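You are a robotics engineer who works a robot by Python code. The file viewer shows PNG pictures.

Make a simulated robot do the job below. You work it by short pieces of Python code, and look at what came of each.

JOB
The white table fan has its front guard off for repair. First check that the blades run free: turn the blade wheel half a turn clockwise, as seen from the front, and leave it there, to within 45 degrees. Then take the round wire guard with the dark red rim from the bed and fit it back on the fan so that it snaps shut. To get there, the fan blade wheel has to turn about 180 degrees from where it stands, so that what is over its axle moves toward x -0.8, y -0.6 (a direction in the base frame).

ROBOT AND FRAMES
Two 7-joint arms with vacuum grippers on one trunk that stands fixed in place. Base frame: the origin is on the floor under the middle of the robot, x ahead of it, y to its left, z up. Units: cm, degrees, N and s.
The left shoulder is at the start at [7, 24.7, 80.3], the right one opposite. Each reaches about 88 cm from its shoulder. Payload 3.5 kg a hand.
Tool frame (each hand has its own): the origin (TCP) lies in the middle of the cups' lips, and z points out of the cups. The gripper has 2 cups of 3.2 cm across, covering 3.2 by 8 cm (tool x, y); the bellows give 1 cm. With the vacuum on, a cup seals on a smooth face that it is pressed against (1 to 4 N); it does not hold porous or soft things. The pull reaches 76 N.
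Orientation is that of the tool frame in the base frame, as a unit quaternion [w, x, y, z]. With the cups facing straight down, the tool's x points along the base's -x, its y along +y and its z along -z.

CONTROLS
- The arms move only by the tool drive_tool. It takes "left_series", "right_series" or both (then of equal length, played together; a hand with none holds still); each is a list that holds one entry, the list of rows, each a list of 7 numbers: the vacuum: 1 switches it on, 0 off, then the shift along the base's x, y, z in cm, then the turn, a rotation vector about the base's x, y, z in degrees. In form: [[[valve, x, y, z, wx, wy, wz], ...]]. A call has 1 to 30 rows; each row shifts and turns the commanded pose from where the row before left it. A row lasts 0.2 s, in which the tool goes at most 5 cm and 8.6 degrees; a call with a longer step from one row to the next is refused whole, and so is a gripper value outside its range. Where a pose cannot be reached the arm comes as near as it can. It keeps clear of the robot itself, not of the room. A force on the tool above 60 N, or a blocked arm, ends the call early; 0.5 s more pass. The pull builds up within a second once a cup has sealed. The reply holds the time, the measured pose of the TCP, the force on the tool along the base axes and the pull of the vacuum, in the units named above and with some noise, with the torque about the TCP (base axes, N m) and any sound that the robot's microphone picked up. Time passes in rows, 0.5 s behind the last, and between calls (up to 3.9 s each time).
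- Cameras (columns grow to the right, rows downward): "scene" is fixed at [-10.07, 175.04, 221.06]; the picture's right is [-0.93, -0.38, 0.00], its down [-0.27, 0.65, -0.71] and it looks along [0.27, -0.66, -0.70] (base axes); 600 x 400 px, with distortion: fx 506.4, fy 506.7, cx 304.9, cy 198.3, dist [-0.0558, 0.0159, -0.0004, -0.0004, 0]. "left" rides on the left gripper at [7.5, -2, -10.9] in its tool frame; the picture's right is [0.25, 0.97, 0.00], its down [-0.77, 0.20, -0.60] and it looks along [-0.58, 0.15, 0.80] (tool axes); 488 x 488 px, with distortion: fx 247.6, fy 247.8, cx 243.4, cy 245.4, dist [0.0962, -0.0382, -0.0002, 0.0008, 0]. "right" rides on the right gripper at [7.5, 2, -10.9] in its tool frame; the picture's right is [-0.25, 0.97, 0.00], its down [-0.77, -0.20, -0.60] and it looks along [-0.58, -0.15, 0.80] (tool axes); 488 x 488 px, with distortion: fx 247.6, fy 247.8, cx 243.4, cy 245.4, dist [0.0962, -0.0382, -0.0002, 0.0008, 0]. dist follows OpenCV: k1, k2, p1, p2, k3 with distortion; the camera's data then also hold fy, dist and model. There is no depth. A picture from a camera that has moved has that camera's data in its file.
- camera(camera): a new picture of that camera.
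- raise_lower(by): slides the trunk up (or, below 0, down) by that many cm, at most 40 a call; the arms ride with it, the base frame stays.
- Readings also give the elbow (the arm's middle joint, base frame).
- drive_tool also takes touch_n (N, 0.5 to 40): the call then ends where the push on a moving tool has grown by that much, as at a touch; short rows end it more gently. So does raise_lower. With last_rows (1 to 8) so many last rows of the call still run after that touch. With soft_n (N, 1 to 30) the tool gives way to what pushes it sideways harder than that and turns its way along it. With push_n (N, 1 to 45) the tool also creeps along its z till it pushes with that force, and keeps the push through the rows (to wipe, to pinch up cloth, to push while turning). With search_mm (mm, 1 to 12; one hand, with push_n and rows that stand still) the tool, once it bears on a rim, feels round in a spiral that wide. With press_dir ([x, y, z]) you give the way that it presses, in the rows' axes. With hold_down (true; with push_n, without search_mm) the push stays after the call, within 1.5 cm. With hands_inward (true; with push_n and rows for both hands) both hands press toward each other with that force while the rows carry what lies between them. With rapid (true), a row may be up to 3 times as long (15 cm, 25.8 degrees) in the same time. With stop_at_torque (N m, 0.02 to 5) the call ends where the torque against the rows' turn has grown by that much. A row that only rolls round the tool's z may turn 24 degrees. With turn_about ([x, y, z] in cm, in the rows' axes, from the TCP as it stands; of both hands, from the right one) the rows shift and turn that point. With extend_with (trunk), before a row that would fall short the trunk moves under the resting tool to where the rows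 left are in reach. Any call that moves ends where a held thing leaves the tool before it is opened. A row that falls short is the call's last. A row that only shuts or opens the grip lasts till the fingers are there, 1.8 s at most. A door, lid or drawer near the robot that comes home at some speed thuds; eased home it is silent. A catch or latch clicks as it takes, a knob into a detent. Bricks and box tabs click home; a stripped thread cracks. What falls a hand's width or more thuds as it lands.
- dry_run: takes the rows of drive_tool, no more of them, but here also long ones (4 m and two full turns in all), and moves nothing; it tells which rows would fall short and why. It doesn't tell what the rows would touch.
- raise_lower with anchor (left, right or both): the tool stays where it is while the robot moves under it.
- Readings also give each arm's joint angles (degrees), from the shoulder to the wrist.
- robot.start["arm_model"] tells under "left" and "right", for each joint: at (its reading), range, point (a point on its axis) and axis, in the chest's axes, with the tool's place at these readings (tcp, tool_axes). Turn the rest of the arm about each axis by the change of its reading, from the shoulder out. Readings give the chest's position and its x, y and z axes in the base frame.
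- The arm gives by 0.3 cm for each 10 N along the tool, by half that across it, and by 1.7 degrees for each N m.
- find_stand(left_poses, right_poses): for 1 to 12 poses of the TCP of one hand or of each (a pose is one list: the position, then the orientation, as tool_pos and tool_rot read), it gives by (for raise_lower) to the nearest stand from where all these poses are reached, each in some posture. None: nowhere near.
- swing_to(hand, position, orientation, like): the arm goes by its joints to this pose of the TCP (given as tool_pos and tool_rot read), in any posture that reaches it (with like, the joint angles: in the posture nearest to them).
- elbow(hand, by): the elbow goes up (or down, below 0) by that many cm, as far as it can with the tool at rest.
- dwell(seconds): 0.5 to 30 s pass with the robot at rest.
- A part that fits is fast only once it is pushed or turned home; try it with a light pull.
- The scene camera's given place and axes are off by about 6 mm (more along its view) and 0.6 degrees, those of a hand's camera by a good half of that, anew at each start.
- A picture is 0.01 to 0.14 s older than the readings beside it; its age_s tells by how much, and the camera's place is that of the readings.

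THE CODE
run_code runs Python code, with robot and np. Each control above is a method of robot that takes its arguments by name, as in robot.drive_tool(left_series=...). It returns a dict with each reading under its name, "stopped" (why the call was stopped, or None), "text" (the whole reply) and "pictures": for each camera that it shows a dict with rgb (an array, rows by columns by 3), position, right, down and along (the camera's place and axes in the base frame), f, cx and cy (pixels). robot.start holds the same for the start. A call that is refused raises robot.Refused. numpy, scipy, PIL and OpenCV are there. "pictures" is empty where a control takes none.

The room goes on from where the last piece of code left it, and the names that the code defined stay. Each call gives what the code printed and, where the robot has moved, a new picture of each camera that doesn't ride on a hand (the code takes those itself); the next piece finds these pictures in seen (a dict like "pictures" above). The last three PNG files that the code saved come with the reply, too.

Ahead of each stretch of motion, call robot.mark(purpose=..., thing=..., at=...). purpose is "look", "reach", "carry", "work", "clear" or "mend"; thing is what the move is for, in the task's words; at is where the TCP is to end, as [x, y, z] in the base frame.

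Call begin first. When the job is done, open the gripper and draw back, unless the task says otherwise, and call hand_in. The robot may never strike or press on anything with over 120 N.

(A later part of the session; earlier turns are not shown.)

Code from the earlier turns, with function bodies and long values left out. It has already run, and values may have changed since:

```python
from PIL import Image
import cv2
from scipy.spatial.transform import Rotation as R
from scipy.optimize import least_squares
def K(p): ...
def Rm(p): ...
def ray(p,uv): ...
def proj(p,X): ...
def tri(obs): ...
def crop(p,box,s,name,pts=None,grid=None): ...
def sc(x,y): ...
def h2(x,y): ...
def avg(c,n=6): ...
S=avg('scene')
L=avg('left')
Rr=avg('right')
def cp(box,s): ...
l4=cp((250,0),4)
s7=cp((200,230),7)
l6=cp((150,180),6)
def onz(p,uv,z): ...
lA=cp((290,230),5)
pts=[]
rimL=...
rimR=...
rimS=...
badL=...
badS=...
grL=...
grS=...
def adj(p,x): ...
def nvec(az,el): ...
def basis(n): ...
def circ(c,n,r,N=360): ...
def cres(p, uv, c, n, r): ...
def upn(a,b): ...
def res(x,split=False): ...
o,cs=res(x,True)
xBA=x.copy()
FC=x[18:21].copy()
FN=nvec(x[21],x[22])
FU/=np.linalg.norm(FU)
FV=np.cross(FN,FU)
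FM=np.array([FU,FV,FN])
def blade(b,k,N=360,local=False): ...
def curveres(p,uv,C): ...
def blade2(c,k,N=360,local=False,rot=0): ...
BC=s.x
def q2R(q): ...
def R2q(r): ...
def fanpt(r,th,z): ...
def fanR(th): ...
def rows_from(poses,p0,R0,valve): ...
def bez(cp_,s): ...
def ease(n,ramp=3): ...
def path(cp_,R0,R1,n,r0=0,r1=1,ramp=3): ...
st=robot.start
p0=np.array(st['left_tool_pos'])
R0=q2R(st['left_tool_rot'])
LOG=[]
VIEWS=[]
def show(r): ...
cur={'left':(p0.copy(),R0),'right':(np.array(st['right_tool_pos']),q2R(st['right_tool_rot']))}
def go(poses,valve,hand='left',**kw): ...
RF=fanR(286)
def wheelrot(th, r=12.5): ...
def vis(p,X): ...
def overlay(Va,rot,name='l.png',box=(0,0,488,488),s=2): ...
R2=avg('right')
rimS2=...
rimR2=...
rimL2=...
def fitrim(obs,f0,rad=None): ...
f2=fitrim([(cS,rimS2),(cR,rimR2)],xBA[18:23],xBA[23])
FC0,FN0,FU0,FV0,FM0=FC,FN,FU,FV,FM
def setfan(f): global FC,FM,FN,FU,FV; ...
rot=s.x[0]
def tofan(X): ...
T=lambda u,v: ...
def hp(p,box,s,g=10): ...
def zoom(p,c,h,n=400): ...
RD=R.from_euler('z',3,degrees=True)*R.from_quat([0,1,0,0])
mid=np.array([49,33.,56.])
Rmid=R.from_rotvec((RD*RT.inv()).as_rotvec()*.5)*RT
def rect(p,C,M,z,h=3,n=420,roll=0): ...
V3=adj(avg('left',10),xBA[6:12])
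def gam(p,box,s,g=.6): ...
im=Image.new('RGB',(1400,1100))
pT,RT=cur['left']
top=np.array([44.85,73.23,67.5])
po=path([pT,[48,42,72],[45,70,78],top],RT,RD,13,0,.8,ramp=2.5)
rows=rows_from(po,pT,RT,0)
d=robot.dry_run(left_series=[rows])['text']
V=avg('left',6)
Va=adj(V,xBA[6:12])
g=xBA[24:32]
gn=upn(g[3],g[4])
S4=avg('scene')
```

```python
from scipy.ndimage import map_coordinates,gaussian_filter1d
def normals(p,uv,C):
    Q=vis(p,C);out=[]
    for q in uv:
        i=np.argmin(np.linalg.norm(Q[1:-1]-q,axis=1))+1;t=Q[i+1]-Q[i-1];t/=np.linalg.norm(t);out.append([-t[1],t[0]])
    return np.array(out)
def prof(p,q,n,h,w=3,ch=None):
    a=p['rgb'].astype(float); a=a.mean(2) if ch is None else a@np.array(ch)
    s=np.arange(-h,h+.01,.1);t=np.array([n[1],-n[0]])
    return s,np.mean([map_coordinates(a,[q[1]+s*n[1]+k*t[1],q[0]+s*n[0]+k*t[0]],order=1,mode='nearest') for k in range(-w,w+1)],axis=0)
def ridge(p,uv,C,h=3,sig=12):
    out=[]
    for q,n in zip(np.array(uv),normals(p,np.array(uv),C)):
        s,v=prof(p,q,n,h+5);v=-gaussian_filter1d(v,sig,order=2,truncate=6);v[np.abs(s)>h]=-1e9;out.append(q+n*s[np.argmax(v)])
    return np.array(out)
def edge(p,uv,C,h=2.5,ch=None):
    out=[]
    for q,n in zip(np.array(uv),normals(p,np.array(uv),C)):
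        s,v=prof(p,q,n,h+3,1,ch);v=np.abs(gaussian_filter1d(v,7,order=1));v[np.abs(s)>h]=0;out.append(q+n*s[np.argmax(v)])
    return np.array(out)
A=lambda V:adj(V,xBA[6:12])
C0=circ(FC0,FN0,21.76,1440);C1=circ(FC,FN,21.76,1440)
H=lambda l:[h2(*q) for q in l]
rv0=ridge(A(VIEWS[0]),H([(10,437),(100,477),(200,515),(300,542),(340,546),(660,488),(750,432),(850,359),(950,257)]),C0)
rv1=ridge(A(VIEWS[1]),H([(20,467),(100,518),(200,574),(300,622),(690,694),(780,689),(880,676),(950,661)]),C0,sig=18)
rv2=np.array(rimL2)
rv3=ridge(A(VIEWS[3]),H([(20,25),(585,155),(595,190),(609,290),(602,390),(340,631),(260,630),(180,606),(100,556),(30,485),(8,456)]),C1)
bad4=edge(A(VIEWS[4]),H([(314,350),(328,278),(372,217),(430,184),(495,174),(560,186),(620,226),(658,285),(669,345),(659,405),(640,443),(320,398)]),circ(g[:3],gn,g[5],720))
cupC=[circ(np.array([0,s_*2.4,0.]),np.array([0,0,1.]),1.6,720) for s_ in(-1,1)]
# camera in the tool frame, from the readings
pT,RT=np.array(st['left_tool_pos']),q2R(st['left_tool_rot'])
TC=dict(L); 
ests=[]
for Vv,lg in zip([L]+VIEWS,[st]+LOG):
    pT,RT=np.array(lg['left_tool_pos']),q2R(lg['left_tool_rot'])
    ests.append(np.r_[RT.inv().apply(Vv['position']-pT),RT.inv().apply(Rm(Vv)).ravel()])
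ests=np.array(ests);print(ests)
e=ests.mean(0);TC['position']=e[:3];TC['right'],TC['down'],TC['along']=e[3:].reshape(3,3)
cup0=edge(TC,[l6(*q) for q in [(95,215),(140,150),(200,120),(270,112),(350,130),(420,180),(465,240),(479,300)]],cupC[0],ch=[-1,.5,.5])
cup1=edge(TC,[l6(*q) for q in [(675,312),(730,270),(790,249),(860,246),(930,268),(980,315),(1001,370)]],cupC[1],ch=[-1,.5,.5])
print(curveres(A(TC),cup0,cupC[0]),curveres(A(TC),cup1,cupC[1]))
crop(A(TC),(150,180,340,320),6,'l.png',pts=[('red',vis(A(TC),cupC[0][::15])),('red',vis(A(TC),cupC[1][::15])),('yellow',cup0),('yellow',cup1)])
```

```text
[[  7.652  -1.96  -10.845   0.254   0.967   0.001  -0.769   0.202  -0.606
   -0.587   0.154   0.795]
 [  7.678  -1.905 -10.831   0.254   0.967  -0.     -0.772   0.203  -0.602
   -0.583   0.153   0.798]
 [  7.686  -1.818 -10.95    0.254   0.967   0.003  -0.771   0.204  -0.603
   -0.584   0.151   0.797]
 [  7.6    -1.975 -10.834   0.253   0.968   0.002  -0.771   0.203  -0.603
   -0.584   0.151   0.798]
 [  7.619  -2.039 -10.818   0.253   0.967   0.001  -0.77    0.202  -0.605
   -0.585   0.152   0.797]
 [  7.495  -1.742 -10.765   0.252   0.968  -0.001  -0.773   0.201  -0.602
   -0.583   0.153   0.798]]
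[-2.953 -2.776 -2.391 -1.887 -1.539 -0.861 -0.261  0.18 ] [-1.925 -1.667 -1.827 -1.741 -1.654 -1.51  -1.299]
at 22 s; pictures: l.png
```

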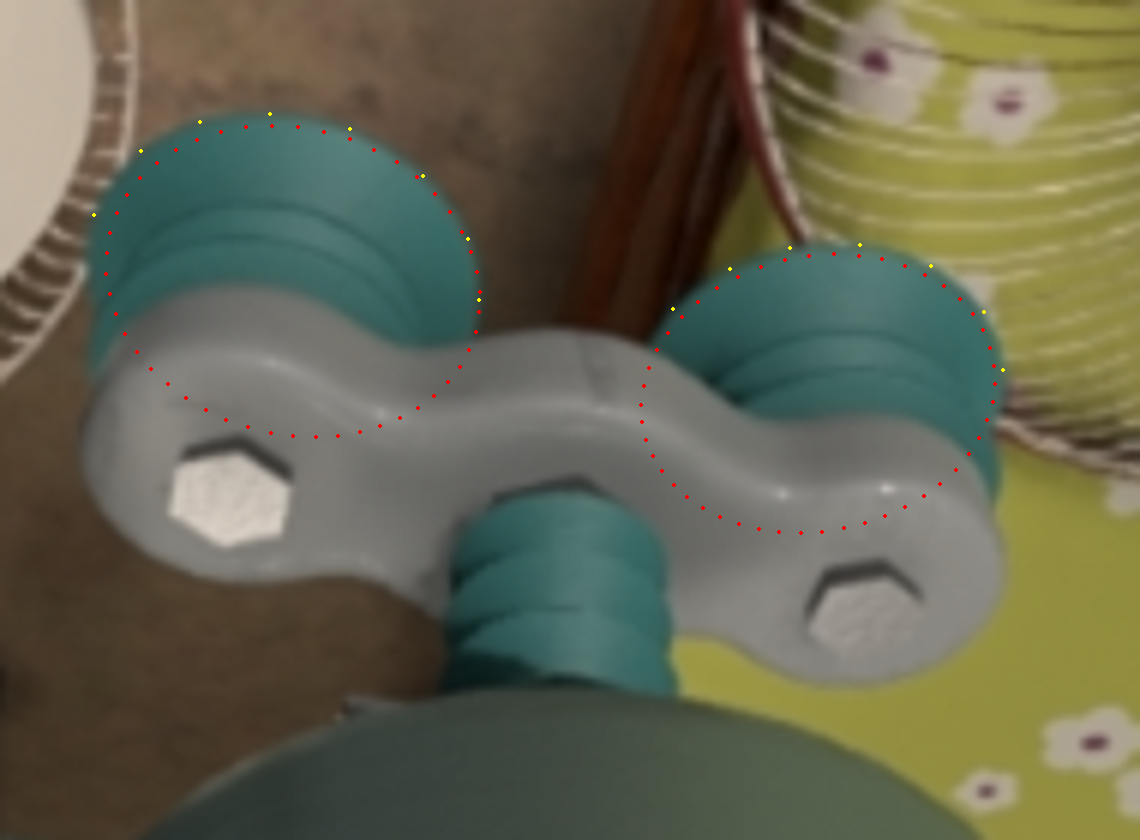

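```python
def fp0(r,th,z): return FC0+np.array([r*np.cos(np.radians(th)),r*np.sin(np.radians(th)),z])@FM0
CMD=[(p0,R0),(fp0(12.5,142,8),RF),(fp0(12.5,90,.7),RF),(fp0(12.5,-46,.7),RF),(mid,Rmid),(top,RD)]
def r_(z): return np.concatenate([Vv['position']-(pc+z[:3]+Rc.apply(z[3:])) for Vv,(pc,Rc) in zip([L]+VIEWS,CMD)])
s=least_squares(r_,[0,0,0,7.5,-2,-10.9]);print(s.x);print(s.fun.reshape(-1,3))
for Vv,(pc,Rc),lg in zip([L]+VIEWS,CMD,[st]+LOG): print(Rc.inv().apply(Rm(Vv)).ravel(), np.array(lg['left_tool_pos'])-pc)
views={'S':(S,0),'L':(L,1),'R':(Rr,2),'V0':(VIEWS[0],1),'V1':(VIEWS[1],1),'V2':(VIEWS[2],1),'V3':(VIEWS[3],1),'V4':(VIEWS[4],1),'R2':(R2,2)}
pts2=[list(o) for o in pts]
for i,q in [(2,(511,104)),(4,(215,116)),(5,(259,421)),(8,(707,605)),(18,(95,46))]: pts2[i].append(('V4',h2(*q)))
pts2.append([('V4',h2(919,489)),('S',s7(278,854))])
pts2.append([('V4',h2(788,698)),('L',lA(894,309))])
pts2.append([('V4',h2(491,394)),('L',l4(730,717)),('S',s7(543,351))])
names=list(views)
def mk(x):
    return {k:adj(adj(views[k][0],x[6*views[k][1]:6*views[k][1]+6]),x[37+6*i:43+6*i]) for i,k in enumerate(names)}
NV=37+6*len(names)
def res2(x,split=False):
    cs=mk(x);o={}
    o['prior']=np.r_[x[:6]/[.4,.4,.8,.4,.4,.4],x[6:18]/np.tile([.2,.2,.3,.25,.25,.25],2)]
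    o['pv']=x[37:NV]/np.tile([.07,.07,.07,.1,.1,.1],len(names))
    f=x[18:24];n=nvec(f[3],f[4])
    o['rim']=np.concatenate([cres(cs[k],uv,f[:3],n,f[5])/w for k,uv,w in [('L',rimL,.4),('R',rimR,.4),('S',rimS,.4),('V0',rv0,.4),('V1',rv1,.5)]])
    f_=x[32:37];n=nvec(f_[3],f_[4])
    o['rim2']=np.concatenate([cres(cs[k],uv,f_[:3],n,f[5])/w for k,uv,w in [('R2',rimR2,.4),('S',rimS2,.4),('V2',rv2,1.2),('V3',rv3,.4)]])
    g=x[24:32];gn=upn(g[3],g[4])
    o['bad']=np.r_[cres(cs['L'],badL,g[:3],gn,g[5]),cres(cs['S'],badS,g[:3],gn,g[5]),cres(cs['V4'],bad4,g[:3],gn,g[5])]/.6
    o['gr']=np.r_[cres(cs['L'],grL,g[:3]-gn*g[6],gn,g[7]),cres(cs['S'],grS,g[:3]-gn*g[6],gn,g[7])]/.6
    X=x[NV:].reshape(-1,3)
    o['pts']=np.concatenate([(proj(cs[k],X[i])-uv)/(.7 if k=='V4' else .3) for i,ob in enumerate(pts2) for k,uv in ob])
    return (o,cs) if split else np.concatenate(list(o.values()))
xx=np.r_[xBA[:32],f2,np.zeros(6*len(names))];c_=mk(xx)
xx=np.r_[xx,np.array([tri([(c_[k],uv) for k,uv in o])[0] for o in pts2]).ravel()]
so=least_squares(res2,xx,loss='soft_l1',max_nfev=25);x2=so.x;o,cs2=res2(x2,True)
sd=np.sqrt(np.diag(np.linalg.inv(so.jac.T@so.jac)))
print(x2[:18].reshape(3,6),sd[6:12]);print('fan',x2[18:24]);print('fan2',x2[32:37],sd[32:37]);print('guard',x2[24:32],sd[24:32]);print('text',x2[-3:]);print(x2[37:NV].reshape(-1,6))
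for k in o: print(k,np.round(np.sqrt(np.mean(o[k]**2)),2),np.round(np.abs(o[k]).max(),1))
print(x2[NV:].reshape(-1,3)[:,2])
T_=adj(TC,x2[6:12]);print(curveres(T_,cup0,cupC[0]),curveres(T_,cup1,cupC[1]),T_['position'])
```

```text
[ -1.926  -2.51   -1.514   5.716   0.569 -12.351]
[[-0.013 -0.019  0.011]
 [ 0.034  0.093 -0.014]
 [ 0.085  0.092 -0.056]
 [ 0.016 -0.059  0.069]
 [-0.085 -0.088  0.127]
 [-0.036 -0.019 -0.137]]
[ 0.254  0.967  0.001 -0.769  0.202 -0.606 -0.587  0.154  0.795] [0. 0. 0.]
[ 0.254  0.967 -0.    -0.771  0.202 -0.603 -0.584  0.153  0.797] [-0.15   0.15   0.129]
[ 0.252  0.968  0.    -0.77   0.201 -0.605 -0.586  0.152  0.796] [-0.079  0.018  0.077]
[ 0.252  0.968  0.002 -0.771  0.202 -0.604 -0.585  0.151  0.797] [-0.148  0.047  0.121]
[ 0.253  0.967  0.005 -0.77   0.204 -0.605 -0.586  0.149  0.796] [-0.22  0.05  0.17]
[ 0.256  0.967  0.001 -0.768  0.204 -0.607 -0.587  0.155  0.795] [-0.25 -0.1  -0.02]
[[ 0.001  0.419 -0.154  0.189  0.528 -0.251]
 [ 0.026 -0.033  0.206  0.081 -0.142 -0.208]
 [ 0.092 -0.277 -0.102 -0.412 -0.198  0.172]] [0.147 0.154 0.124 0.139 0.149 0.131]
fan [ 62.779  17.812  42.528 126.503  19.378  21.74 ]
fan2 [ 64.108  18.726  42.134 118.904  17.839] [0.15  0.184 0.141 0.226 0.234]
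guard [44.89  73.609 60.829 -0.009 -0.002  6.43   6.306 21.743] [0.162 0.182 0.189 0.008 0.007 0.036 0.187 0.07 ]
text [44.819 73.576 61.769]
[[ 0.     0.009 -0.001  0.011  0.02  -0.013]
 [ 0.05   0.073  0.008 -0.009  0.01  -0.039]
 [ 0.009 -0.017  0.018 -0.012 -0.012  0.024]
 [ 0.016  0.018 -0.002  0.015 -0.017 -0.013]
 [-0.039 -0.059  0.016 -0.058  0.044  0.048]
 [-0.025 -0.01  -0.005 -0.009  0.017 -0.006]
 [ 0.054  0.014  0.052  0.029 -0.119 -0.021]
 [-0.046 -0.035 -0.069  0.041  0.005  0.007]
 [ 0.001 -0.004 -0.024 -0.023 -0.013 -0.001]]
prior 0.79 1.6
pv 0.41 1.2
rim 0.72 1.9
rim2 0.61 2.1
bad 0.55 1.6
gr 0.42 0.9
pts 0.31 1.1
[52.905 52.748 52.613 52.564 52.537 52.822 52.693 52.691 52.7   52.466
 52.743 52.585 52.64  52.712 52.708 52.502 52.734 52.649  0.764  5.388
  4.688  5.875 -0.378  0.776 43.837 52.794 52.517 61.769]
[-0.966 -2.712 -3.69  -4.262 -4.778 -4.569 -3.836 -2.625] [-2.167 -2.974 -3.853 -4.342 -4.575 -4.245 -3.244] [  7.533  -1.857 -10.656]
at 22 s; pictures: none, as the robot has not moved
```

```python
def rc(z):
    T=dict(T_);T['position']=z[:3]
    return np.r_[np.concatenate([curveres(T,uv,circ(np.array([0,s_*2.4,0.]),np.array([0,0,1.]),z[3],720)) for uv,s_ in((cup0,-1),(cup1,1))])/.3,(z[:3]-T_['position'])/.3]
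s=least_squares(rc,[*T_['position'],1.6]);print(s.x,np.round(s.fun,1))
TCAM=dict(T_);TCAM['position']=s.x[:3]
def tcp_from(p):
    Rt=R.from_matrix(Rm(p).T@Rm(TCAM)); return p['position']-Rt.apply(TCAM['position']),Rt
for k,(pc,Rc) in zip(['L','V0','V1','V2','V3','V4'],CMD):
    t,Rt=tcp_from(cs2[k]);print(k,t-pc,np.degrees((Rt*Rc.inv()).as_rotvec()))
t,Rt=tcp_from(cs2['V4'])
GT=np.array([44.87,73.6,61.77]);dl=GT-t;print(dl)
pT,RT=cur['left']
po=[(pT+[dl[0]*a,dl[1]*a,z],RT) for a,z in [(.5,-2),(1,-4),(1,dl[2]+.4)]+[(1,dl[2]+.4-.25*i) for i in range(1,9)]]
robot.mark(purpose='reach',thing='round wire guard',at=[float(v) for v in pT+dl])
r=go(po,1,touch_n=4)
r=robot.dwell(seconds=.6);show(r)
V5=avg('left',5)
crop(V5,(0,0,488,488),2,'l.png')
```

```text
[  7.355  -1.903 -10.713   1.651] [ 0.1  0.3  0.4  0.5 -0.1  0.1  0.3  0.5 -0.7  0.1 -0.4 -0.2 -0.2 -0.3
 -0.7 -0.6 -0.2 -0.2]
L [-0.128  0.072  0.01 ] [ 0.075 -0.166  0.004]
V0 [-0.153  0.181 -0.138] [0.035 0.025 0.076]
V1 [-0.146  0.079 -0.193] [-0.022 -0.056 -0.022]
V2 [-0.228 -0.04  -0.033] [-0.025 -0.082 -0.092]
V3 [-0.29   0.033  0.02 ] [-0.154 -0.116  0.014]
V4 [-0.378  0.048 -0.127] [ 0.075 -0.262  0.146]
[ 0.398  0.322 -5.603]
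stopped stopped in row 6 (left hand): the force on the tool changed by as much as was asked; the commanded pose now lies on the row's line, as far along as the tool got
time_s: 25.3
left_tool_pos: [44.96, 73.5, 61.99]
left_tool_rot: [0.003, -0.028, 1.0, 0.0]
left_ft_force: [0.1, -0.2, 0.7]
left_ft_torque: [-0.01, -0.02, 0.0]
left_pull: 75.7
left_joint angles: [131.3, 39.7, -43.3, 62.9, -22.4, -56.2, -33.0]
left_elbow: [28.17, 49.35, 96.07]
right_tool_pos: [45.54, 5.24, 90.26]
right_tool_rot: [0.0, 0.0, 1.0, 0.001]
right_ft_force: [0.1, 0.1, 0.4]
right_ft_torque: [0.01, -0.03, -0.01]
right_pull: 0.0
right_joint angles: [157.1, -11.9, 51.7, 74.2, 55.2, -76.8, -2.5]
right_elbow: [22.37, -14.88, 111.11]
left joints allow a turn about the tool's z of: [190.0, -280.0]
trunk travel left (down, up): [-29.9, 54.1]
chest position: [-0.02, -0.03, 80.32]
stopped in row 6 (left hand): the force on the tool changed by as much as was asked; the commanded pose now lies on the row's line, as far along as the tool got
stopped None
time_s: 25.9
left_tool_pos: [44.96, 73.51, 62.01]
left_tool_rot: [0.003, -0.028, 1.0, 0.0]
left_ft_force: [0.5, 0.8, -0.5]
left_mean force: [-0.18, -0.26, -0.25]
left_ft_torque: [0.0, -0.01, 0.01]
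left_pull: 76.0
left_joint angles: [131.3, 39.7, -43.4, 62.9, -22.4, -56.1, -33.0]
left_elbow: [28.17, 49.35, 96.07]
right_tool_pos: [45.53, 5.25, 90.26]
right_tool_rot: [0.0, 0.0, 1.0, 0.001]
right_ft_force: [-0.1, 0.8, -0.5]
right_mean force: [-0.17, -0.23, 0.04]
right_ft_torque: [-0.03, 0.0, -0.01]
right_pull: 0.0
right_joint angles: [157.1, -11.9, 51.8, 74.2, 55.2, -76.8, -2.5]
right_elbow: [22.37, -14.88, 111.11]
trunk travel left (down, up): [-29.9, 54.1]
chest position: [-0.02, -0.03, 80.32]
at 26 s; pictures: scene, l.png
```

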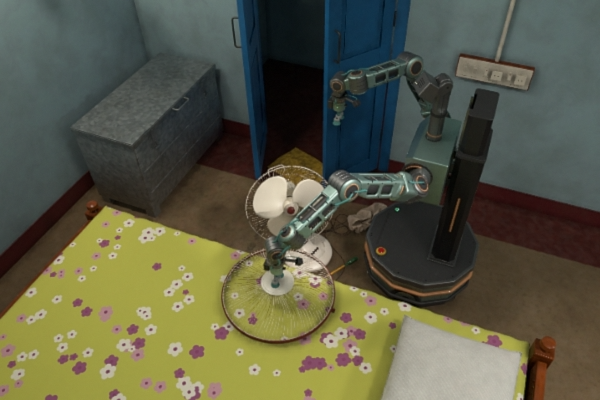

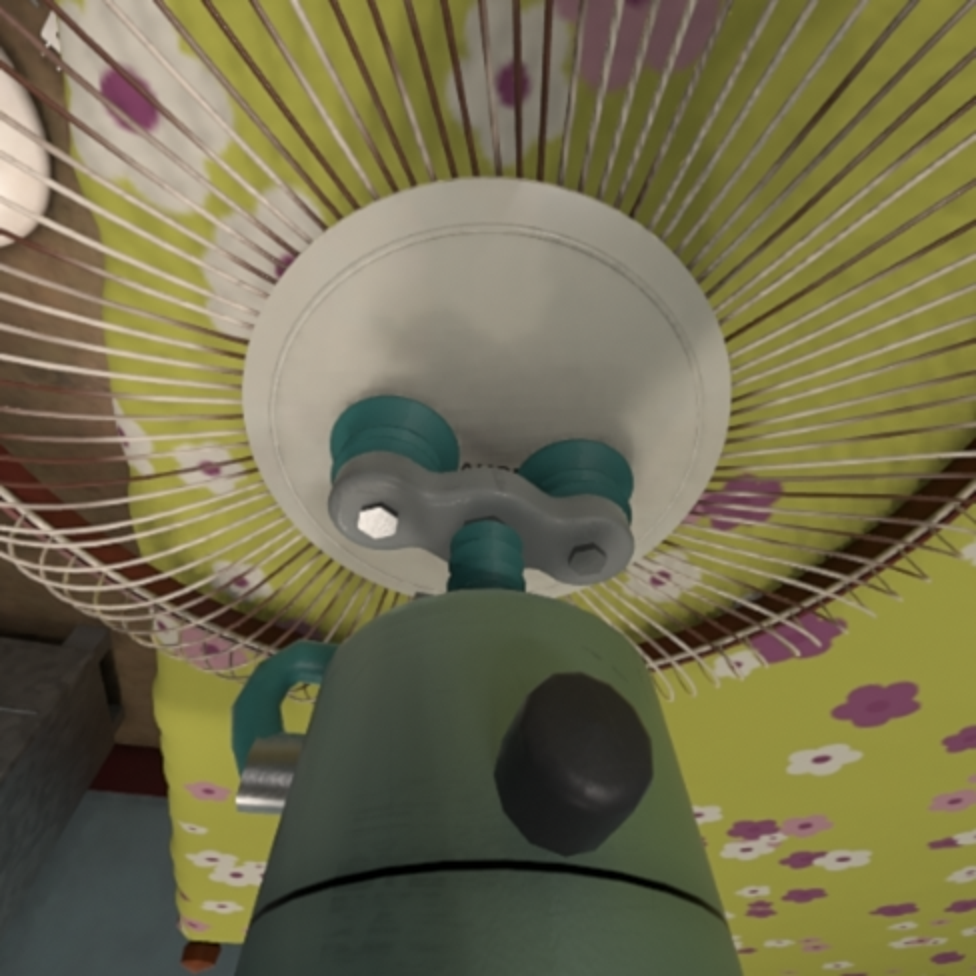

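```python
setfan(x2[32:37]);RAD=21.74
A=lambda V:adj(V,x2[6:12])
for k,pp in [('V4',[(158,40),(175,260),(192,450),(198,640),(200,780)])]:
    for q in pp: print(k,q,[onz(cs2[k],h2(*q),z) for z in(52.7,50,45)])
for q in [(66,100),(105,300),(130,520),(157,700)]: print('V5',[onz(A(V5),h2(*q),z) for z in(52.7,50,45)])
for q in [(632,10),(570,200),(500,420),(700,20),(545,425)]: print('L',q,[onz(cs2['L'],h2(*q),z) for z in(50,40,30,10)])
for q in [(872,10),(820,350),(788,560),(970,460),(890,670)]: print('R',q,[onz(cs2['R'],h2(*q),z) for z in(50,40,30,10)])
AM=st['arm_model']
def fk(q,hand='left',chest=np.array([0,0,80.3])):
    m=AM[hand];Pp=np.array(m['point']+[m['tcp']],float);Ax=np.array(m['axis'],float);Rt=R.from_matrix(np.array(m['tool_axes']).T)
    for j in range(7):
        rr=R.from_rotvec(Ax[j]/np.linalg.norm(Ax[j])*np.radians(q[j]-m['at'][j]))
        Pp[j+1:]=Pp[j]+rr.apply(Pp[j+1:]-Pp[j]);
        if j<6: Ax[j+1:]=rr.apply(Ax[j+1:])
        Rt=rr*Rt
    return Pp+chest,Ax,Rt
for lg in LOG[:5]:
    Pp,Ax,_=fk(lg['left_joint angles']);print(Pp[3],Pp[4],Ax[4],Pp[5],Pp[7]-lg['left_tool_pos'])
def ik(p,Rt,q0,hand='left',chest=np.array([0,0,80.3]),w=.02,fix=None):
    rg=np.array(AM[hand]['range']);q0=np.array(q0,float)
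    def f(q):
        Pp,Ax,Rq=fk(q,hand,chest);return np.r_[Pp[7]-p,30*(Rq*Rt.inv()).as_rotvec(),w*(q-q0),[] if fix is None else [q[fix[0]]-fix[1]]]
    s=least_squares(f,np.clip(q0,rg[:,0]+.1,rg[:,1]-.1),bounds=(rg[:,0],rg[:,1]));return s.x,np.linalg.norm(s.fun[:6])
neck=np.array([.39,-.11,.914]);print('head up',np.degrees(np.arctan2(neck@FV,neck@FU)))
RG=fanR(287)
for dz in (8,11,14):
  for j6 in (-40,-20,0,20,40):
    q,e=ik(FC+FN*dz,RG,LOG[0]['left_joint angles'],w=.001,fix=(5,j6));Pp,Ax,_=fk(q);print(dz,np.round(q),round(e,2),np.round(Pp[3:6],1).tolist(),Ax[4])
```

```text
V4 (158, 40) [array([39.49 , 59.077, 52.7  ]), array([39.736, 57.811, 50.   ]), array([40.191, 55.468, 45.   ])]
V4 (175, 260) [array([47.249, 59.147, 52.7  ]), array([48.321, 57.889, 50.   ]), array([50.306, 55.559, 45.   ])]
V4 (192, 450) [array([58.001, 59.391, 52.7  ]), array([60.218, 58.159, 50.   ]), array([64.324, 55.877, 45.   ])]
V4 (198, 640) [array([76.965, 59.359, 52.7  ]), array([81.202, 58.124, 50.   ]), array([89.048, 55.836, 45.   ])]
V4 (200, 780) [array([102.214,  59.332,  52.7  ]), array([109.14 ,  58.094,  50.   ]), array([121.967,  55.8  ,  45.   ])]
V5 [array([41.76 , 59.064, 52.7  ]), array([42.323, 57.426, 50.   ]), array([43.365, 54.392, 45.   ])]
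V5 [array([47.845, 59.337, 52.7  ]), array([49.234, 57.736, 50.   ]), array([51.807, 54.77 , 45.   ])]
V5 [array([59.363, 59.03 , 52.7  ]), array([62.317, 57.387, 50.   ]), array([67.787, 54.345, 45.   ])]
V5 [array([76.693, 59.293, 52.7  ]), array([82.001, 57.685, 50.   ]), array([91.831, 54.709, 45.   ])]
L (632, 10) [array([30.511, 51.73 , 50.   ]), array([29.086, 53.504, 40.   ]), array([27.662, 55.279, 30.   ]), array([24.812, 58.828, 10.   ])]
L (570, 200) [array([41.531, 51.564, 50.   ]), array([42.444, 53.304, 40.   ]), array([43.357, 55.043, 30.   ]), array([45.182, 58.521, 10.   ])]
L (500, 420) [array([62.198, 51.432, 50.   ]), array([67.495, 53.144, 40.   ]), array([72.791, 54.855, 30.   ]), array([83.385, 58.277, 10.   ])]
L (700, 20) [array([29.85, 56.36, 50.  ]), array([28.285, 59.116, 40.   ]), array([26.72 , 61.873, 30.   ]), array([23.59 , 67.386, 10.   ])]
L (545, 425) [array([61.581, 56.314, 50.   ]), array([66.747, 59.061, 40.   ]), array([71.913, 61.808, 30.   ]), array([82.244, 67.302, 10.   ])]
R (872, 10) [array([39.646, 35.327, 50.   ]), array([40.023, 40.841, 40.   ]), array([40.399, 46.354, 30.   ]), array([41.151, 57.382, 10.   ])]
R (820, 350) [array([65.527, 35.371, 50.   ]), array([70.983, 40.893, 40.   ]), array([76.44 , 46.415, 30.   ]), array([87.354, 57.46 , 10.   ])]
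R (788, 560) [array([96.378, 35.199, 50.   ]), array([107.892,  40.687,  40.   ]), array([119.405,  46.176,  30.   ]), array([142.432,  57.153,  10.   ])]
R (970, 460) [array([84.148, 53.41 , 50.   ]), array([93.261, 62.473, 40.   ]), array([102.373,  71.537,  30.   ]), array([120.598,  89.664,  10.   ])]
R (890, 670) [array([126.534,  52.833,  50.   ]), array([143.967,  61.784,  40.   ]), array([161.4  ,  70.734,  30.   ]), array([196.266,  88.635,  10.   ])]
[39.516 39.666 81.902] [53.035 47.968 61.557] [0.798 0.322 0.509] [57.169 41.969 58.864] [-0.004  0.061 -0.055]
[41.209 32.499 87.609] [51.722 35.693 64.267] [0.927 0.209 0.312] [54.302 29.144 60.983] [0.017 0.026 0.024]
[39.037 36.107 69.014] [40.715 36.678 43.276] [ 0.94   0.336 -0.052] [43.057 29.724 40.731] [ 0.014 -0.042  0.007]
[ 30.912  39.583 102.464] [37.202 43.714 77.786] [0.834 0.524 0.174] [40.487 40.576 71.487] [-0.082 -0.046 -0.053]
[26.824 48.052 98.887] [38.961 69.12  90.26 ] [0.388 0.284 0.877] [44.466 73.131 86.527] [-0.044  0.043  0.047]
head up 106.75753874156528
8 [  56.   54.   90.   75.   -0.  -39. -102.] 2.36 [[26.4, 51.8, 67.3], [47.2, 45.6, 53.4], [53.3, 42.8, 49.4]] [ 0.297  0.934 -0.199]
8 [ 86.  42.  25.  76. -52. -20. -69.] 0.0 [[34.2, 47.5, 75.4], [46.0, 46.1, 52.5], [51.7, 41.2, 50.4]] [0.673 0.721 0.166]
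8 [ 87.  25.  -6.  68. -79.   0. -53.] 0.0 [[39.0, 40.2, 75.7], [48.1, 47.7, 52.8], [51.7, 41.2, 50.4]] [0.873 0.361 0.33 ]
8 [ 87.  14. -22.  69. -84.  19. -48.] 3.53 [[41.2, 34.3, 75.8], [49.8, 45.4, 54.1], [51.6, 38.8, 50.5]] [0.954 0.097 0.285]
8 [ 62.  22. -43.   2. -84.  40.  -5.] 5.49 [[34.4, 40.1, 63.1], [56.6, 48.4, 53.0], [56.7, 43.5, 47.0]] [ 0.601 -0.613  0.513]
11 [  56.   59.   90.   79.   -0.  -39. -102.] 1.9 [[24.6, 53.6, 68.5], [45.4, 47.7, 54.6], [51.5, 45.1, 50.5]] [ 0.285  0.939 -0.191]
11 [ 89.  43.  18.  78. -57. -20. -68.] 0.0 [[33.7, 48.3, 76.7], [44.6, 48.6, 53.3], [50.3, 43.7, 51.3]] [0.675 0.713 0.19 ]
11 [ 89.  27. -10.  70. -83.  -0. -53.] 0.0 [[38.6, 41.2, 76.5], [46.7, 50.2, 53.7], [50.3, 43.7, 51.3]] [0.874 0.365 0.321]
11 [ 90.  16. -22.  74. -84.  19. -51.] 4.99 [[41.1, 35.4, 77.2], [48.1, 46.7, 55.1], [50.1, 40.2, 51.5]] [0.956 0.16  0.244]
11 [ 62.  24. -43.   2. -84.  40.  -5.] 6.44 [[33.9, 41.2, 63.4], [56.0, 50.3, 53.5], [56.2, 45.5, 47.4]] [ 0.618 -0.607  0.5  ]
14 [  56.   63.   90.   82.   -0.  -40. -102.] 1.34 [[22.7, 55.1, 69.8], [43.6, 49.7, 55.8], [49.7, 47.2, 51.7]] [ 0.271  0.945 -0.181]
14 [ 91.  44.  11.  78. -63. -20. -66.] 0.0 [[33.3, 48.9, 77.9], [43.2, 51.1, 54.2], [48.9, 46.2, 52.2]] [0.676 0.704 0.217]
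14 [ 91.  28. -13.  73. -84.  -0. -56.] 0.85 [[38.1, 42.3, 77.8], [45.0, 51.9, 54.8], [48.7, 45.6, 52.4]] [0.869 0.399 0.292]
14 [ 92.  17. -23.  79. -84.  18. -54.] 6.41 [[40.8, 36.5, 78.6], [46.3, 48.0, 56.1], [48.6, 41.6, 52.5]] [0.953 0.221 0.209]
14 [ 62.  26. -43.   2. -84.  40.  -5.] 7.64 [[33.4, 42.3, 63.7], [55.2, 52.2, 54.0], [55.5, 47.6, 47.8]] [ 0.635 -0.6    0.486]
at 26 s; pictures: none, as the robot has not moved
```

```python
def gpts():
    out=[]
    for r_,z in [(22.6,9.1),(22.6,7.3),(21,3.5),(17,1.8),(10,1)]: out.append(circ(np.array([0,0,z]),np.array([0,0,1.]),r_,48))
    return np.vstack(out+[[[24.2,0,8.5]]])
GP=gpts()
def bedd(X):
    dy=61.5-X[:,1];dz=X[:,2]-47.7
    return np.where((dy>0)&(dz>0),np.hypot(dy,dz),np.maximum(dy,dz))-5
FP=np.vstack([circ(FC,FN,RAD,120)]+[blade2(BC,k,60,rot=rot) for k in range(3)]+[circ(FC+FN*4.3,FN,1.8,12)])
from scipy.spatial.distance import cdist
pT,RT=cur['left']
pre=FC+FN*12.5
po=[(pT+[0,0,1.0],RT),(pT+[0,-.2,3.2],RT)]
n=19
cps=[pT+[0,-.2,3.2],pT+[0,-3,17],[50,40,76],pre+FN*6+FV*1.5,pre]
ss=np.linspace(0,1,400);Q=np.array([bez(cps,s_) for s_ in ss]);al=np.r_[0,np.cumsum(np.linalg.norm(np.diff(Q,axis=0),axis=1))]
v=np.minimum(1,np.minimum((np.arange(n)+3)/4,(n-np.arange(n))/4.5));E=np.cumsum(v)/v.sum()
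w=np.minimum(1,np.minimum(np.maximum(np.arange(n)-1,0)/5,(n-np.arange(n))/3.));Fr=np.cumsum(w)/w.sum()
rv=(RG*RT.inv()).as_rotvec()
for e,f in zip(E,Fr): po.append((bez(cps,np.interp(e*al[-1],al,ss)),R.from_rotvec(rv*f)*RT))
rows=rows_from(po,pT,RT,1)
q=LOG[-1]['left_joint angles']
for (p_,r_),row in zip(po,rows):
    X=p_+r_.apply(GP);q,e=ik(p_,r_,q,w=.005);Pp,_,_=fk(q)
    arm=np.vstack([np.linspace(Pp[i],Pp[i+1],12) for i in (1,2,3,4)])
    print(np.round(p_,1),'step %.1f %.1f'%(np.linalg.norm(row[1:4]),np.linalg.norm(row[4:])),'bed %.1f fan %.1f arm %.1f rhand %.1f wristbed %.1f'%(bedd(X).min(),cdist(X,FP).min(),cdist(X,arm).min(),np.linalg.norm(X-cur['right'][0],axis=1).min(),bedd(arm).min()),np.round(q),round(e,2))
print(robot.dry_run(left_series=[rows_from(po+[(FC+FN*7,RG)],pT,RT,1)])['text'])
```

```text
[45.  73.5 63. ] step 1.0 0.0 bed 1.1 fan 32.8 arm 22.4 rhand 56.4 wristbed 29.3 [132.  39. -44.  63. -22. -57. -33.] 0.0
[45.  73.3 65.2] step 2.2 0.0 bed 3.3 fan 33.4 arm 22.4 rhand 55.1 wristbed 31.5 [135.  38. -45.  63. -22. -59. -33.] 0.0
[45.  72.4 67.7] step 2.7 0.0 bed 5.7 fan 33.5 arm 22.4 rhand 53.0 wristbed 34.0 [138.  36. -46.  65. -23. -61. -32.] 0.0
[45.4 70.  70.3] step 3.5 0.0 bed 8.3 fan 32.6 arm 22.4 rhand 49.7 wristbed 36.6 [141.  32. -47.  69. -22. -61. -31.] 0.0
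[45.9 66.8 71.8] step 3.5 1.2 bed 9.5 fan 30.8 arm 22.4 rhand 46.1 wristbed 38.1 [144.  28. -47.  75. -22. -60. -30.] 0.0
[46.5 63.4 72.4] step 3.6 2.4 bed 9.3 fan 28.0 arm 22.4 rhand 42.4 wristbed 38.7 [147.  25. -46.  81. -23. -57. -30.] 0.0
[47.2 59.9 72.4] step 3.6 3.6 bed 8.0 fan 25.0 arm 22.4 rhand 39.0 wristbed 38.5 [149.  22. -45.  87. -24. -54. -29.] 0.0
[48.  56.5 71.7] step 3.6 4.8 bed 5.8 fan 22.2 arm 22.4 rhand 35.9 wristbed 37.8 [151.  21. -42.  92. -25. -50. -29.] 0.0
[48.8 53.2 70.6] step 3.6 6.0 bed 2.9 fan 19.6 arm 22.4 rhand 33.1 wristbed 36.4 [152.  22. -40.  96. -27. -45. -30.] 0.0
[49.6 50.1 69.1] step 3.6 6.0 bed -0.3 fan 17.1 arm 22.4 rhand 30.8 wristbed 34.7 [153.  23. -38. 100. -29. -39. -32.] 0.0
[50.5 47.2 67.3] step 3.6 6.0 bed -3.4 fan 15.0 arm 22.4 rhand 29.1 wristbed 32.5 [152.  24. -35. 104. -31. -34. -35.] 0.0
[51.4 44.4 65.2] step 3.6 6.0 bed -4.8 fan 12.7 arm 22.4 rhand 27.8 wristbed 30.1 [149.  27. -33. 106. -33. -28. -38.] 0.0
[52.2 41.8 62.9] step 3.6 6.0 bed -2.3 fan 10.6 arm 22.4 rhand 27.2 wristbed 27.4 [146.  29. -29. 107. -36. -23. -42.] 0.0
[53.1 39.5 60.4] step 3.6 6.0 bed 0.8 fan 8.8 arm 22.4 rhand 26.9 wristbed 24.5 [141.  32. -25. 107. -38. -19. -46.] 0.0
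[54.  37.3 57.8] step 3.6 6.0 bed 4.0 fan 7.2 arm 22.4 rhand 27.2 wristbed 21.6 [135.  35. -21. 106. -42. -16. -51.] 0.0
[54.9 35.3 55. ] step 3.6 6.0 bed 7.2 fan 5.8 arm 22.4 rhand 27.9 wristbed 18.7 [127.  38. -15. 103. -46. -14. -56.] 0.0
[55.9 33.4 52.1] step 3.6 6.0 bed 10.3 fan 4.5 arm 22.4 rhand 28.8 wristbed 15.9 [118.  40.  -9.  98. -50. -13. -59.] 0.0
[56.8 31.8 49.5] step 3.2 6.0 bed 13.2 fan 3.6 arm 22.4 rhand 29.7 wristbed 12.7 [108.  41.  -3.  92. -55. -13. -62.] 0.0
[57.5 30.6 47.6] step 2.4 6.0 bed 15.8 fan 3.6 arm 22.4 rhand 29.9 wristbed 9.7 [ 99.  41.   2.  85. -61. -15. -63.] 0.0
[58.  29.7 46.5] step 1.6 4.0 bed 17.7 fan 3.5 arm 22.4 rhand 30.1 wristbed 8.2 [ 93.  40.   7.  79. -64. -16. -64.] 0.0
[58.4 29.1 46. ] step 0.8 2.0 bed 18.7 fan 3.5 arm 22.4 rhand 30.2 wristbed 7.8 [ 91.  40.   9.  76. -66. -17. -63.] 0.0
every row is in reach
at 26 s; pictures: scene
```

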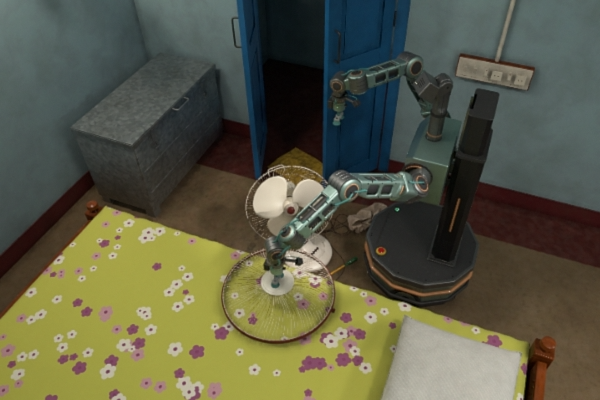

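```python
from scipy.optimize import minimize
pre=FC+FN*13.5
n=20
v=np.minimum(1,np.minimum((np.arange(n)+3)/4,(n-np.arange(n))/4.5));E=np.cumsum(v)/v.sum()
def mkpath(z):
    cps=[pT+[0,-.2,3.2],pT+[0,z[0],z[1]],z[2:5],pre+FN*z[5]+FV*z[6],pre]
    ss=np.linspace(0,1,60);Q=np.array([bez(cps,s_) for s_ in ss]);al=np.r_[0,np.cumsum(np.linalg.norm(np.diff(Q,axis=0),axis=1))]
    w=np.array([bez([0,abs(z[7]),1,abs(z[8]),0.1],s_) for s_ in np.linspace(0,1,n)]);Fr=np.cumsum(w)/w.sum()
    return [(bez(cps,np.interp(e*al[-1],al,ss)),R.from_rotvec(rv*f)*RT) for e,f in zip(E,Fr)],al[-1],np.diff(Fr).max()
def cost(z):
    po,l,m=mkpath(z);c=l*.3+max(0,m*np.degrees(np.linalg.norm(rv))-7)**2
    for p_,r_ in po:
        X=p_+r_.apply(GP[:147]);c+=max(0,5.5-bedd(X).min())**2+max(0,6.5-cdist(X,FP).min())**2
        c+=max(0,7.5-bedd(np.array([p_+r_.apply([0,0,-26.5])])).min())**2
    return c
s=minimize(cost,[-2,20,49,36,80,2,12,.5,.8],method='Powell',options=dict(maxfev=900))
po=[(pT+[0,0,1.0],RT),(pT+[0,-.2,3.2],RT)]+mkpath(s.x)[0];print(s.x)
rows=rows_from(po,pT,RT,1)
q=LOG[-1]['left_joint angles']
for (p_,r_),row in zip(po,rows):
    X=p_+r_.apply(GP);q,e=ik(p_,r_,q,w=.005);Pp,_,_=fk(q)
    arm=np.vstack([np.linspace(Pp[i],Pp[i+1],12) for i in (1,2,3,4)])
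    print(np.round(p_,1),'step %.1f %.1f'%(np.linalg.norm(row[1:4]),np.linalg.norm(row[4:])),'bed %.1f fan %.1f rhand %.1f wristbed %.1f'%(bedd(X).min(),cdist(X,FP).min(),np.linalg.norm(X-cur['right'][0],axis=1).min(),bedd(arm).min()),np.round(q),round(e,2))
print(robot.dry_run(left_series=[rows_from(po+[(FC+FN*7,RG)],pT,RT,1)])['text'])
CARRY=po
```

```text
[-34.691  31.126  53.579  37.187  75.195  10.673   6.201   3.752   1.14 ]
[45.  73.5 63. ] step 1.0 0.0 bed 1.1 fan 32.8 rhand 56.4 wristbed 29.3 [132.  39. -44.  63. -22. -57. -33.] 0.0
[45.  73.3 65.2] step 2.2 0.0 bed 3.3 fan 33.4 rhand 55.1 wristbed 31.5 [135.  38. -45.  63. -22. -59. -33.] 0.0
[45. 71. 67.] step 2.9 0.0 bed 5.1 fan 32.1 rhand 52.2 wristbed 33.3 [138.  34. -47.  69. -22. -58. -32.] 0.0
[45.  67.9 69.4] step 3.9 2.5 bed 6.6 fan 30.8 rhand 48.0 wristbed 35.6 [143.  30. -48.  75. -23. -57. -32.] 0.0
[45.2 64.8 71.6] step 3.9 4.4 bed 7.3 fan 29.3 rhand 43.6 wristbed 37.8 [148.  28. -48.  81. -25. -56. -33.] 0.0
[45.4 61.5 73.7] step 3.9 5.7 bed 7.6 fan 28.0 rhand 39.0 wristbed 39.6 [154.  26. -48.  86. -27. -55. -33.] 0.0
[45.7 58.1 75.6] step 3.9 6.5 bed 7.6 fan 27.2 rhand 34.0 wristbed 41.1 [159.  25. -46.  91. -29. -54. -33.] 0.0
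[46.2 54.6 77.2] step 3.9 6.9 bed 7.3 fan 26.5 rhand 29.2 wristbed 42.0 [163.  25. -45.  95. -32. -53. -33.] 0.0
[46.9 51.  78.3] step 3.9 7.0 bed 6.7 fan 26.0 rhand 24.6 wristbed 42.4 [166.  25. -42.  99. -34. -50. -33.] 0.0
[47.8 47.2 78.5] step 3.9 6.9 bed 5.9 fan 25.7 rhand 20.5 wristbed 41.8 [168.  26. -40. 103. -36. -46. -34.] 0.0
[49.  43.7 77.4] step 3.9 6.6 bed 5.3 fan 24.8 rhand 17.4 wristbed 39.9 [167.  27. -37. 106. -38. -41. -36.] 0.0
[50.3 41.  75. ] step 3.9 6.2 bed 5.5 fan 23.2 rhand 16.0 wristbed 36.6 [164.  30. -34. 109. -40. -35. -41.] 0.0
[51.4 39.2 71.8] step 3.9 5.7 bed 6.0 fan 20.9 rhand 16.0 wristbed 32.6 [158.  34. -30. 110. -42. -30. -46.] 0.0
[52.4 37.8 68.3] step 3.9 5.1 bed 6.9 fan 18.6 rhand 17.0 wristbed 28.3 [152.  38. -27. 109. -44. -26. -52.] 0.0
[53.3 36.7 64.7] step 3.9 4.6 bed 7.8 fan 16.4 rhand 18.5 wristbed 24.0 [144.  42. -22. 106. -47. -24. -57.] 0.0
[54.1 35.8 61. ] step 3.9 4.0 bed 9.3 fan 14.2 rhand 20.5 wristbed 20.0 [134.  45. -16. 103. -50. -23. -61.] 0.0
[54.9 34.8 57.3] step 3.9 3.5 bed 11.0 fan 12.1 rhand 22.6 wristbed 16.3 [124.  47. -10.  98. -53. -22. -64.] 0.0
[55.7 33.7 53.7] step 3.9 2.9 bed 12.8 fan 9.9 rhand 25.0 wristbed 12.8 [113.  47.  -3.  93. -56. -21. -65.] 0.0
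[56.5 32.5 50.5] step 3.4 2.4 bed 14.6 fan 7.9 rhand 27.1 wristbed 9.8 [104.  46.   3.  87. -59. -20. -66.] 0.0
[57.1 31.4 48.3] step 2.6 1.8 bed 16.1 fan 6.3 rhand 28.5 wristbed 8.2 [ 97.  45.   7.  83. -62. -20. -66.] 0.0
[57.6 30.5 46.9] step 1.7 1.1 bed 17.3 fan 5.1 rhand 29.5 wristbed 7.5 [ 93.  44.  10.  79. -63. -20. -66.] 0.0
[57.9 30.  46.3] step 0.9 0.4 bed 17.8 fan 4.5 rhand 30.0 wristbed 7.4 [ 91.  43.  11.  78. -63. -19. -65.] 0.0
every row is in reach
at 26 s; pictures: scene
```

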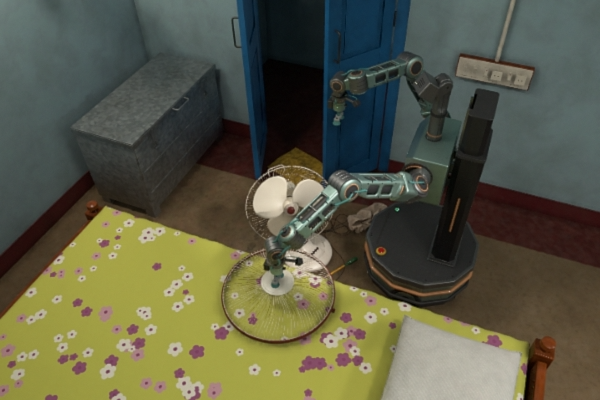

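```python
def lerp(a,b,f): return (a[0]*(1-f)+b[0]*f,R.from_rotvec((b[1]*a[1].inv()).as_rotvec()*f)*a[1])
po=CARRY[:16]+[lerp(CARRY[15],CARRY[16],.9),lerp(CARRY[16],CARRY[17],.6),CARRY[17]]
robot.mark(purpose='carry',thing='round wire guard',at=[float(v) for v in FC+FN*8])
r=go(po,1)
V6=avg('left',6);S6=avg('scene');R6=avg('right')
def ov(p,name,box,s,gc=None,gn=None):
    pts=[('cyan',vis(p,circ(FC,FN,RAD,72)))]
    if gc is not None: pts+=[('red',vis(p,circ(gc-gn*6.3,gn,RAD,72))),('lime',vis(p,circ(gc,gn,6.43,36)))]
    crop(p,box,s,name,pts=pts)
t,Rt=tcp_from(A(V6));gc=t+Rt.apply([0,0,1.1]);gn=Rt.apply([0,0,-1])
AS=lambda p:adj(p,x2[:6]);AR=lambda p:adj(p,x2[12:18])
ov(A(V6),'l.png',(0,0,488,488),2,gc,gn);ov(AS(S6),'s.png',(230,140,380,290),7,gc,gn);ov(AR(R6),'r.png',(190,0,488,300),3.5,gc,gn)
```

```text
stopped None
time_s: 30.2
left_tool_pos: [55.92, 33.69, 53.68]
left_tool_rot: [0.429, 0.286, 0.782, -0.35]
left_ft_force: [0.4, 0.2, -3.8]
left_ft_torque: [0.12, 0.06, 0.01]
left_pull: 75.3
left_joint angles: [112.2, 43.3, -7.3, 91.4, -62.2, -18.8, -62.6]
left_elbow: [31.97, 49.37, 87.25]
right_tool_pos: [45.6, 5.19, 90.29]
right_tool_rot: [0.0, 0.0, 1.0, 0.001]
right_ft_force: [0.3, 0.2, -1.6]
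right_ft_torque: [0.0, -0.01, 0.01]
right_pull: 0.0
right_joint angles: [157.1, -11.8, 51.9, 74.3, 55.2, -76.6, -2.5]
right_elbow: [22.0, -15.04, 111.49]
left joints allow a turn about the tool's z of: [110.0, -260.0]
trunk travel left (down, up): [-29.9, 54.1]
chest position: [0.13, 0.03, 80.45]
at 30 s; pictures: scene, l.png, s.png, r.png
```

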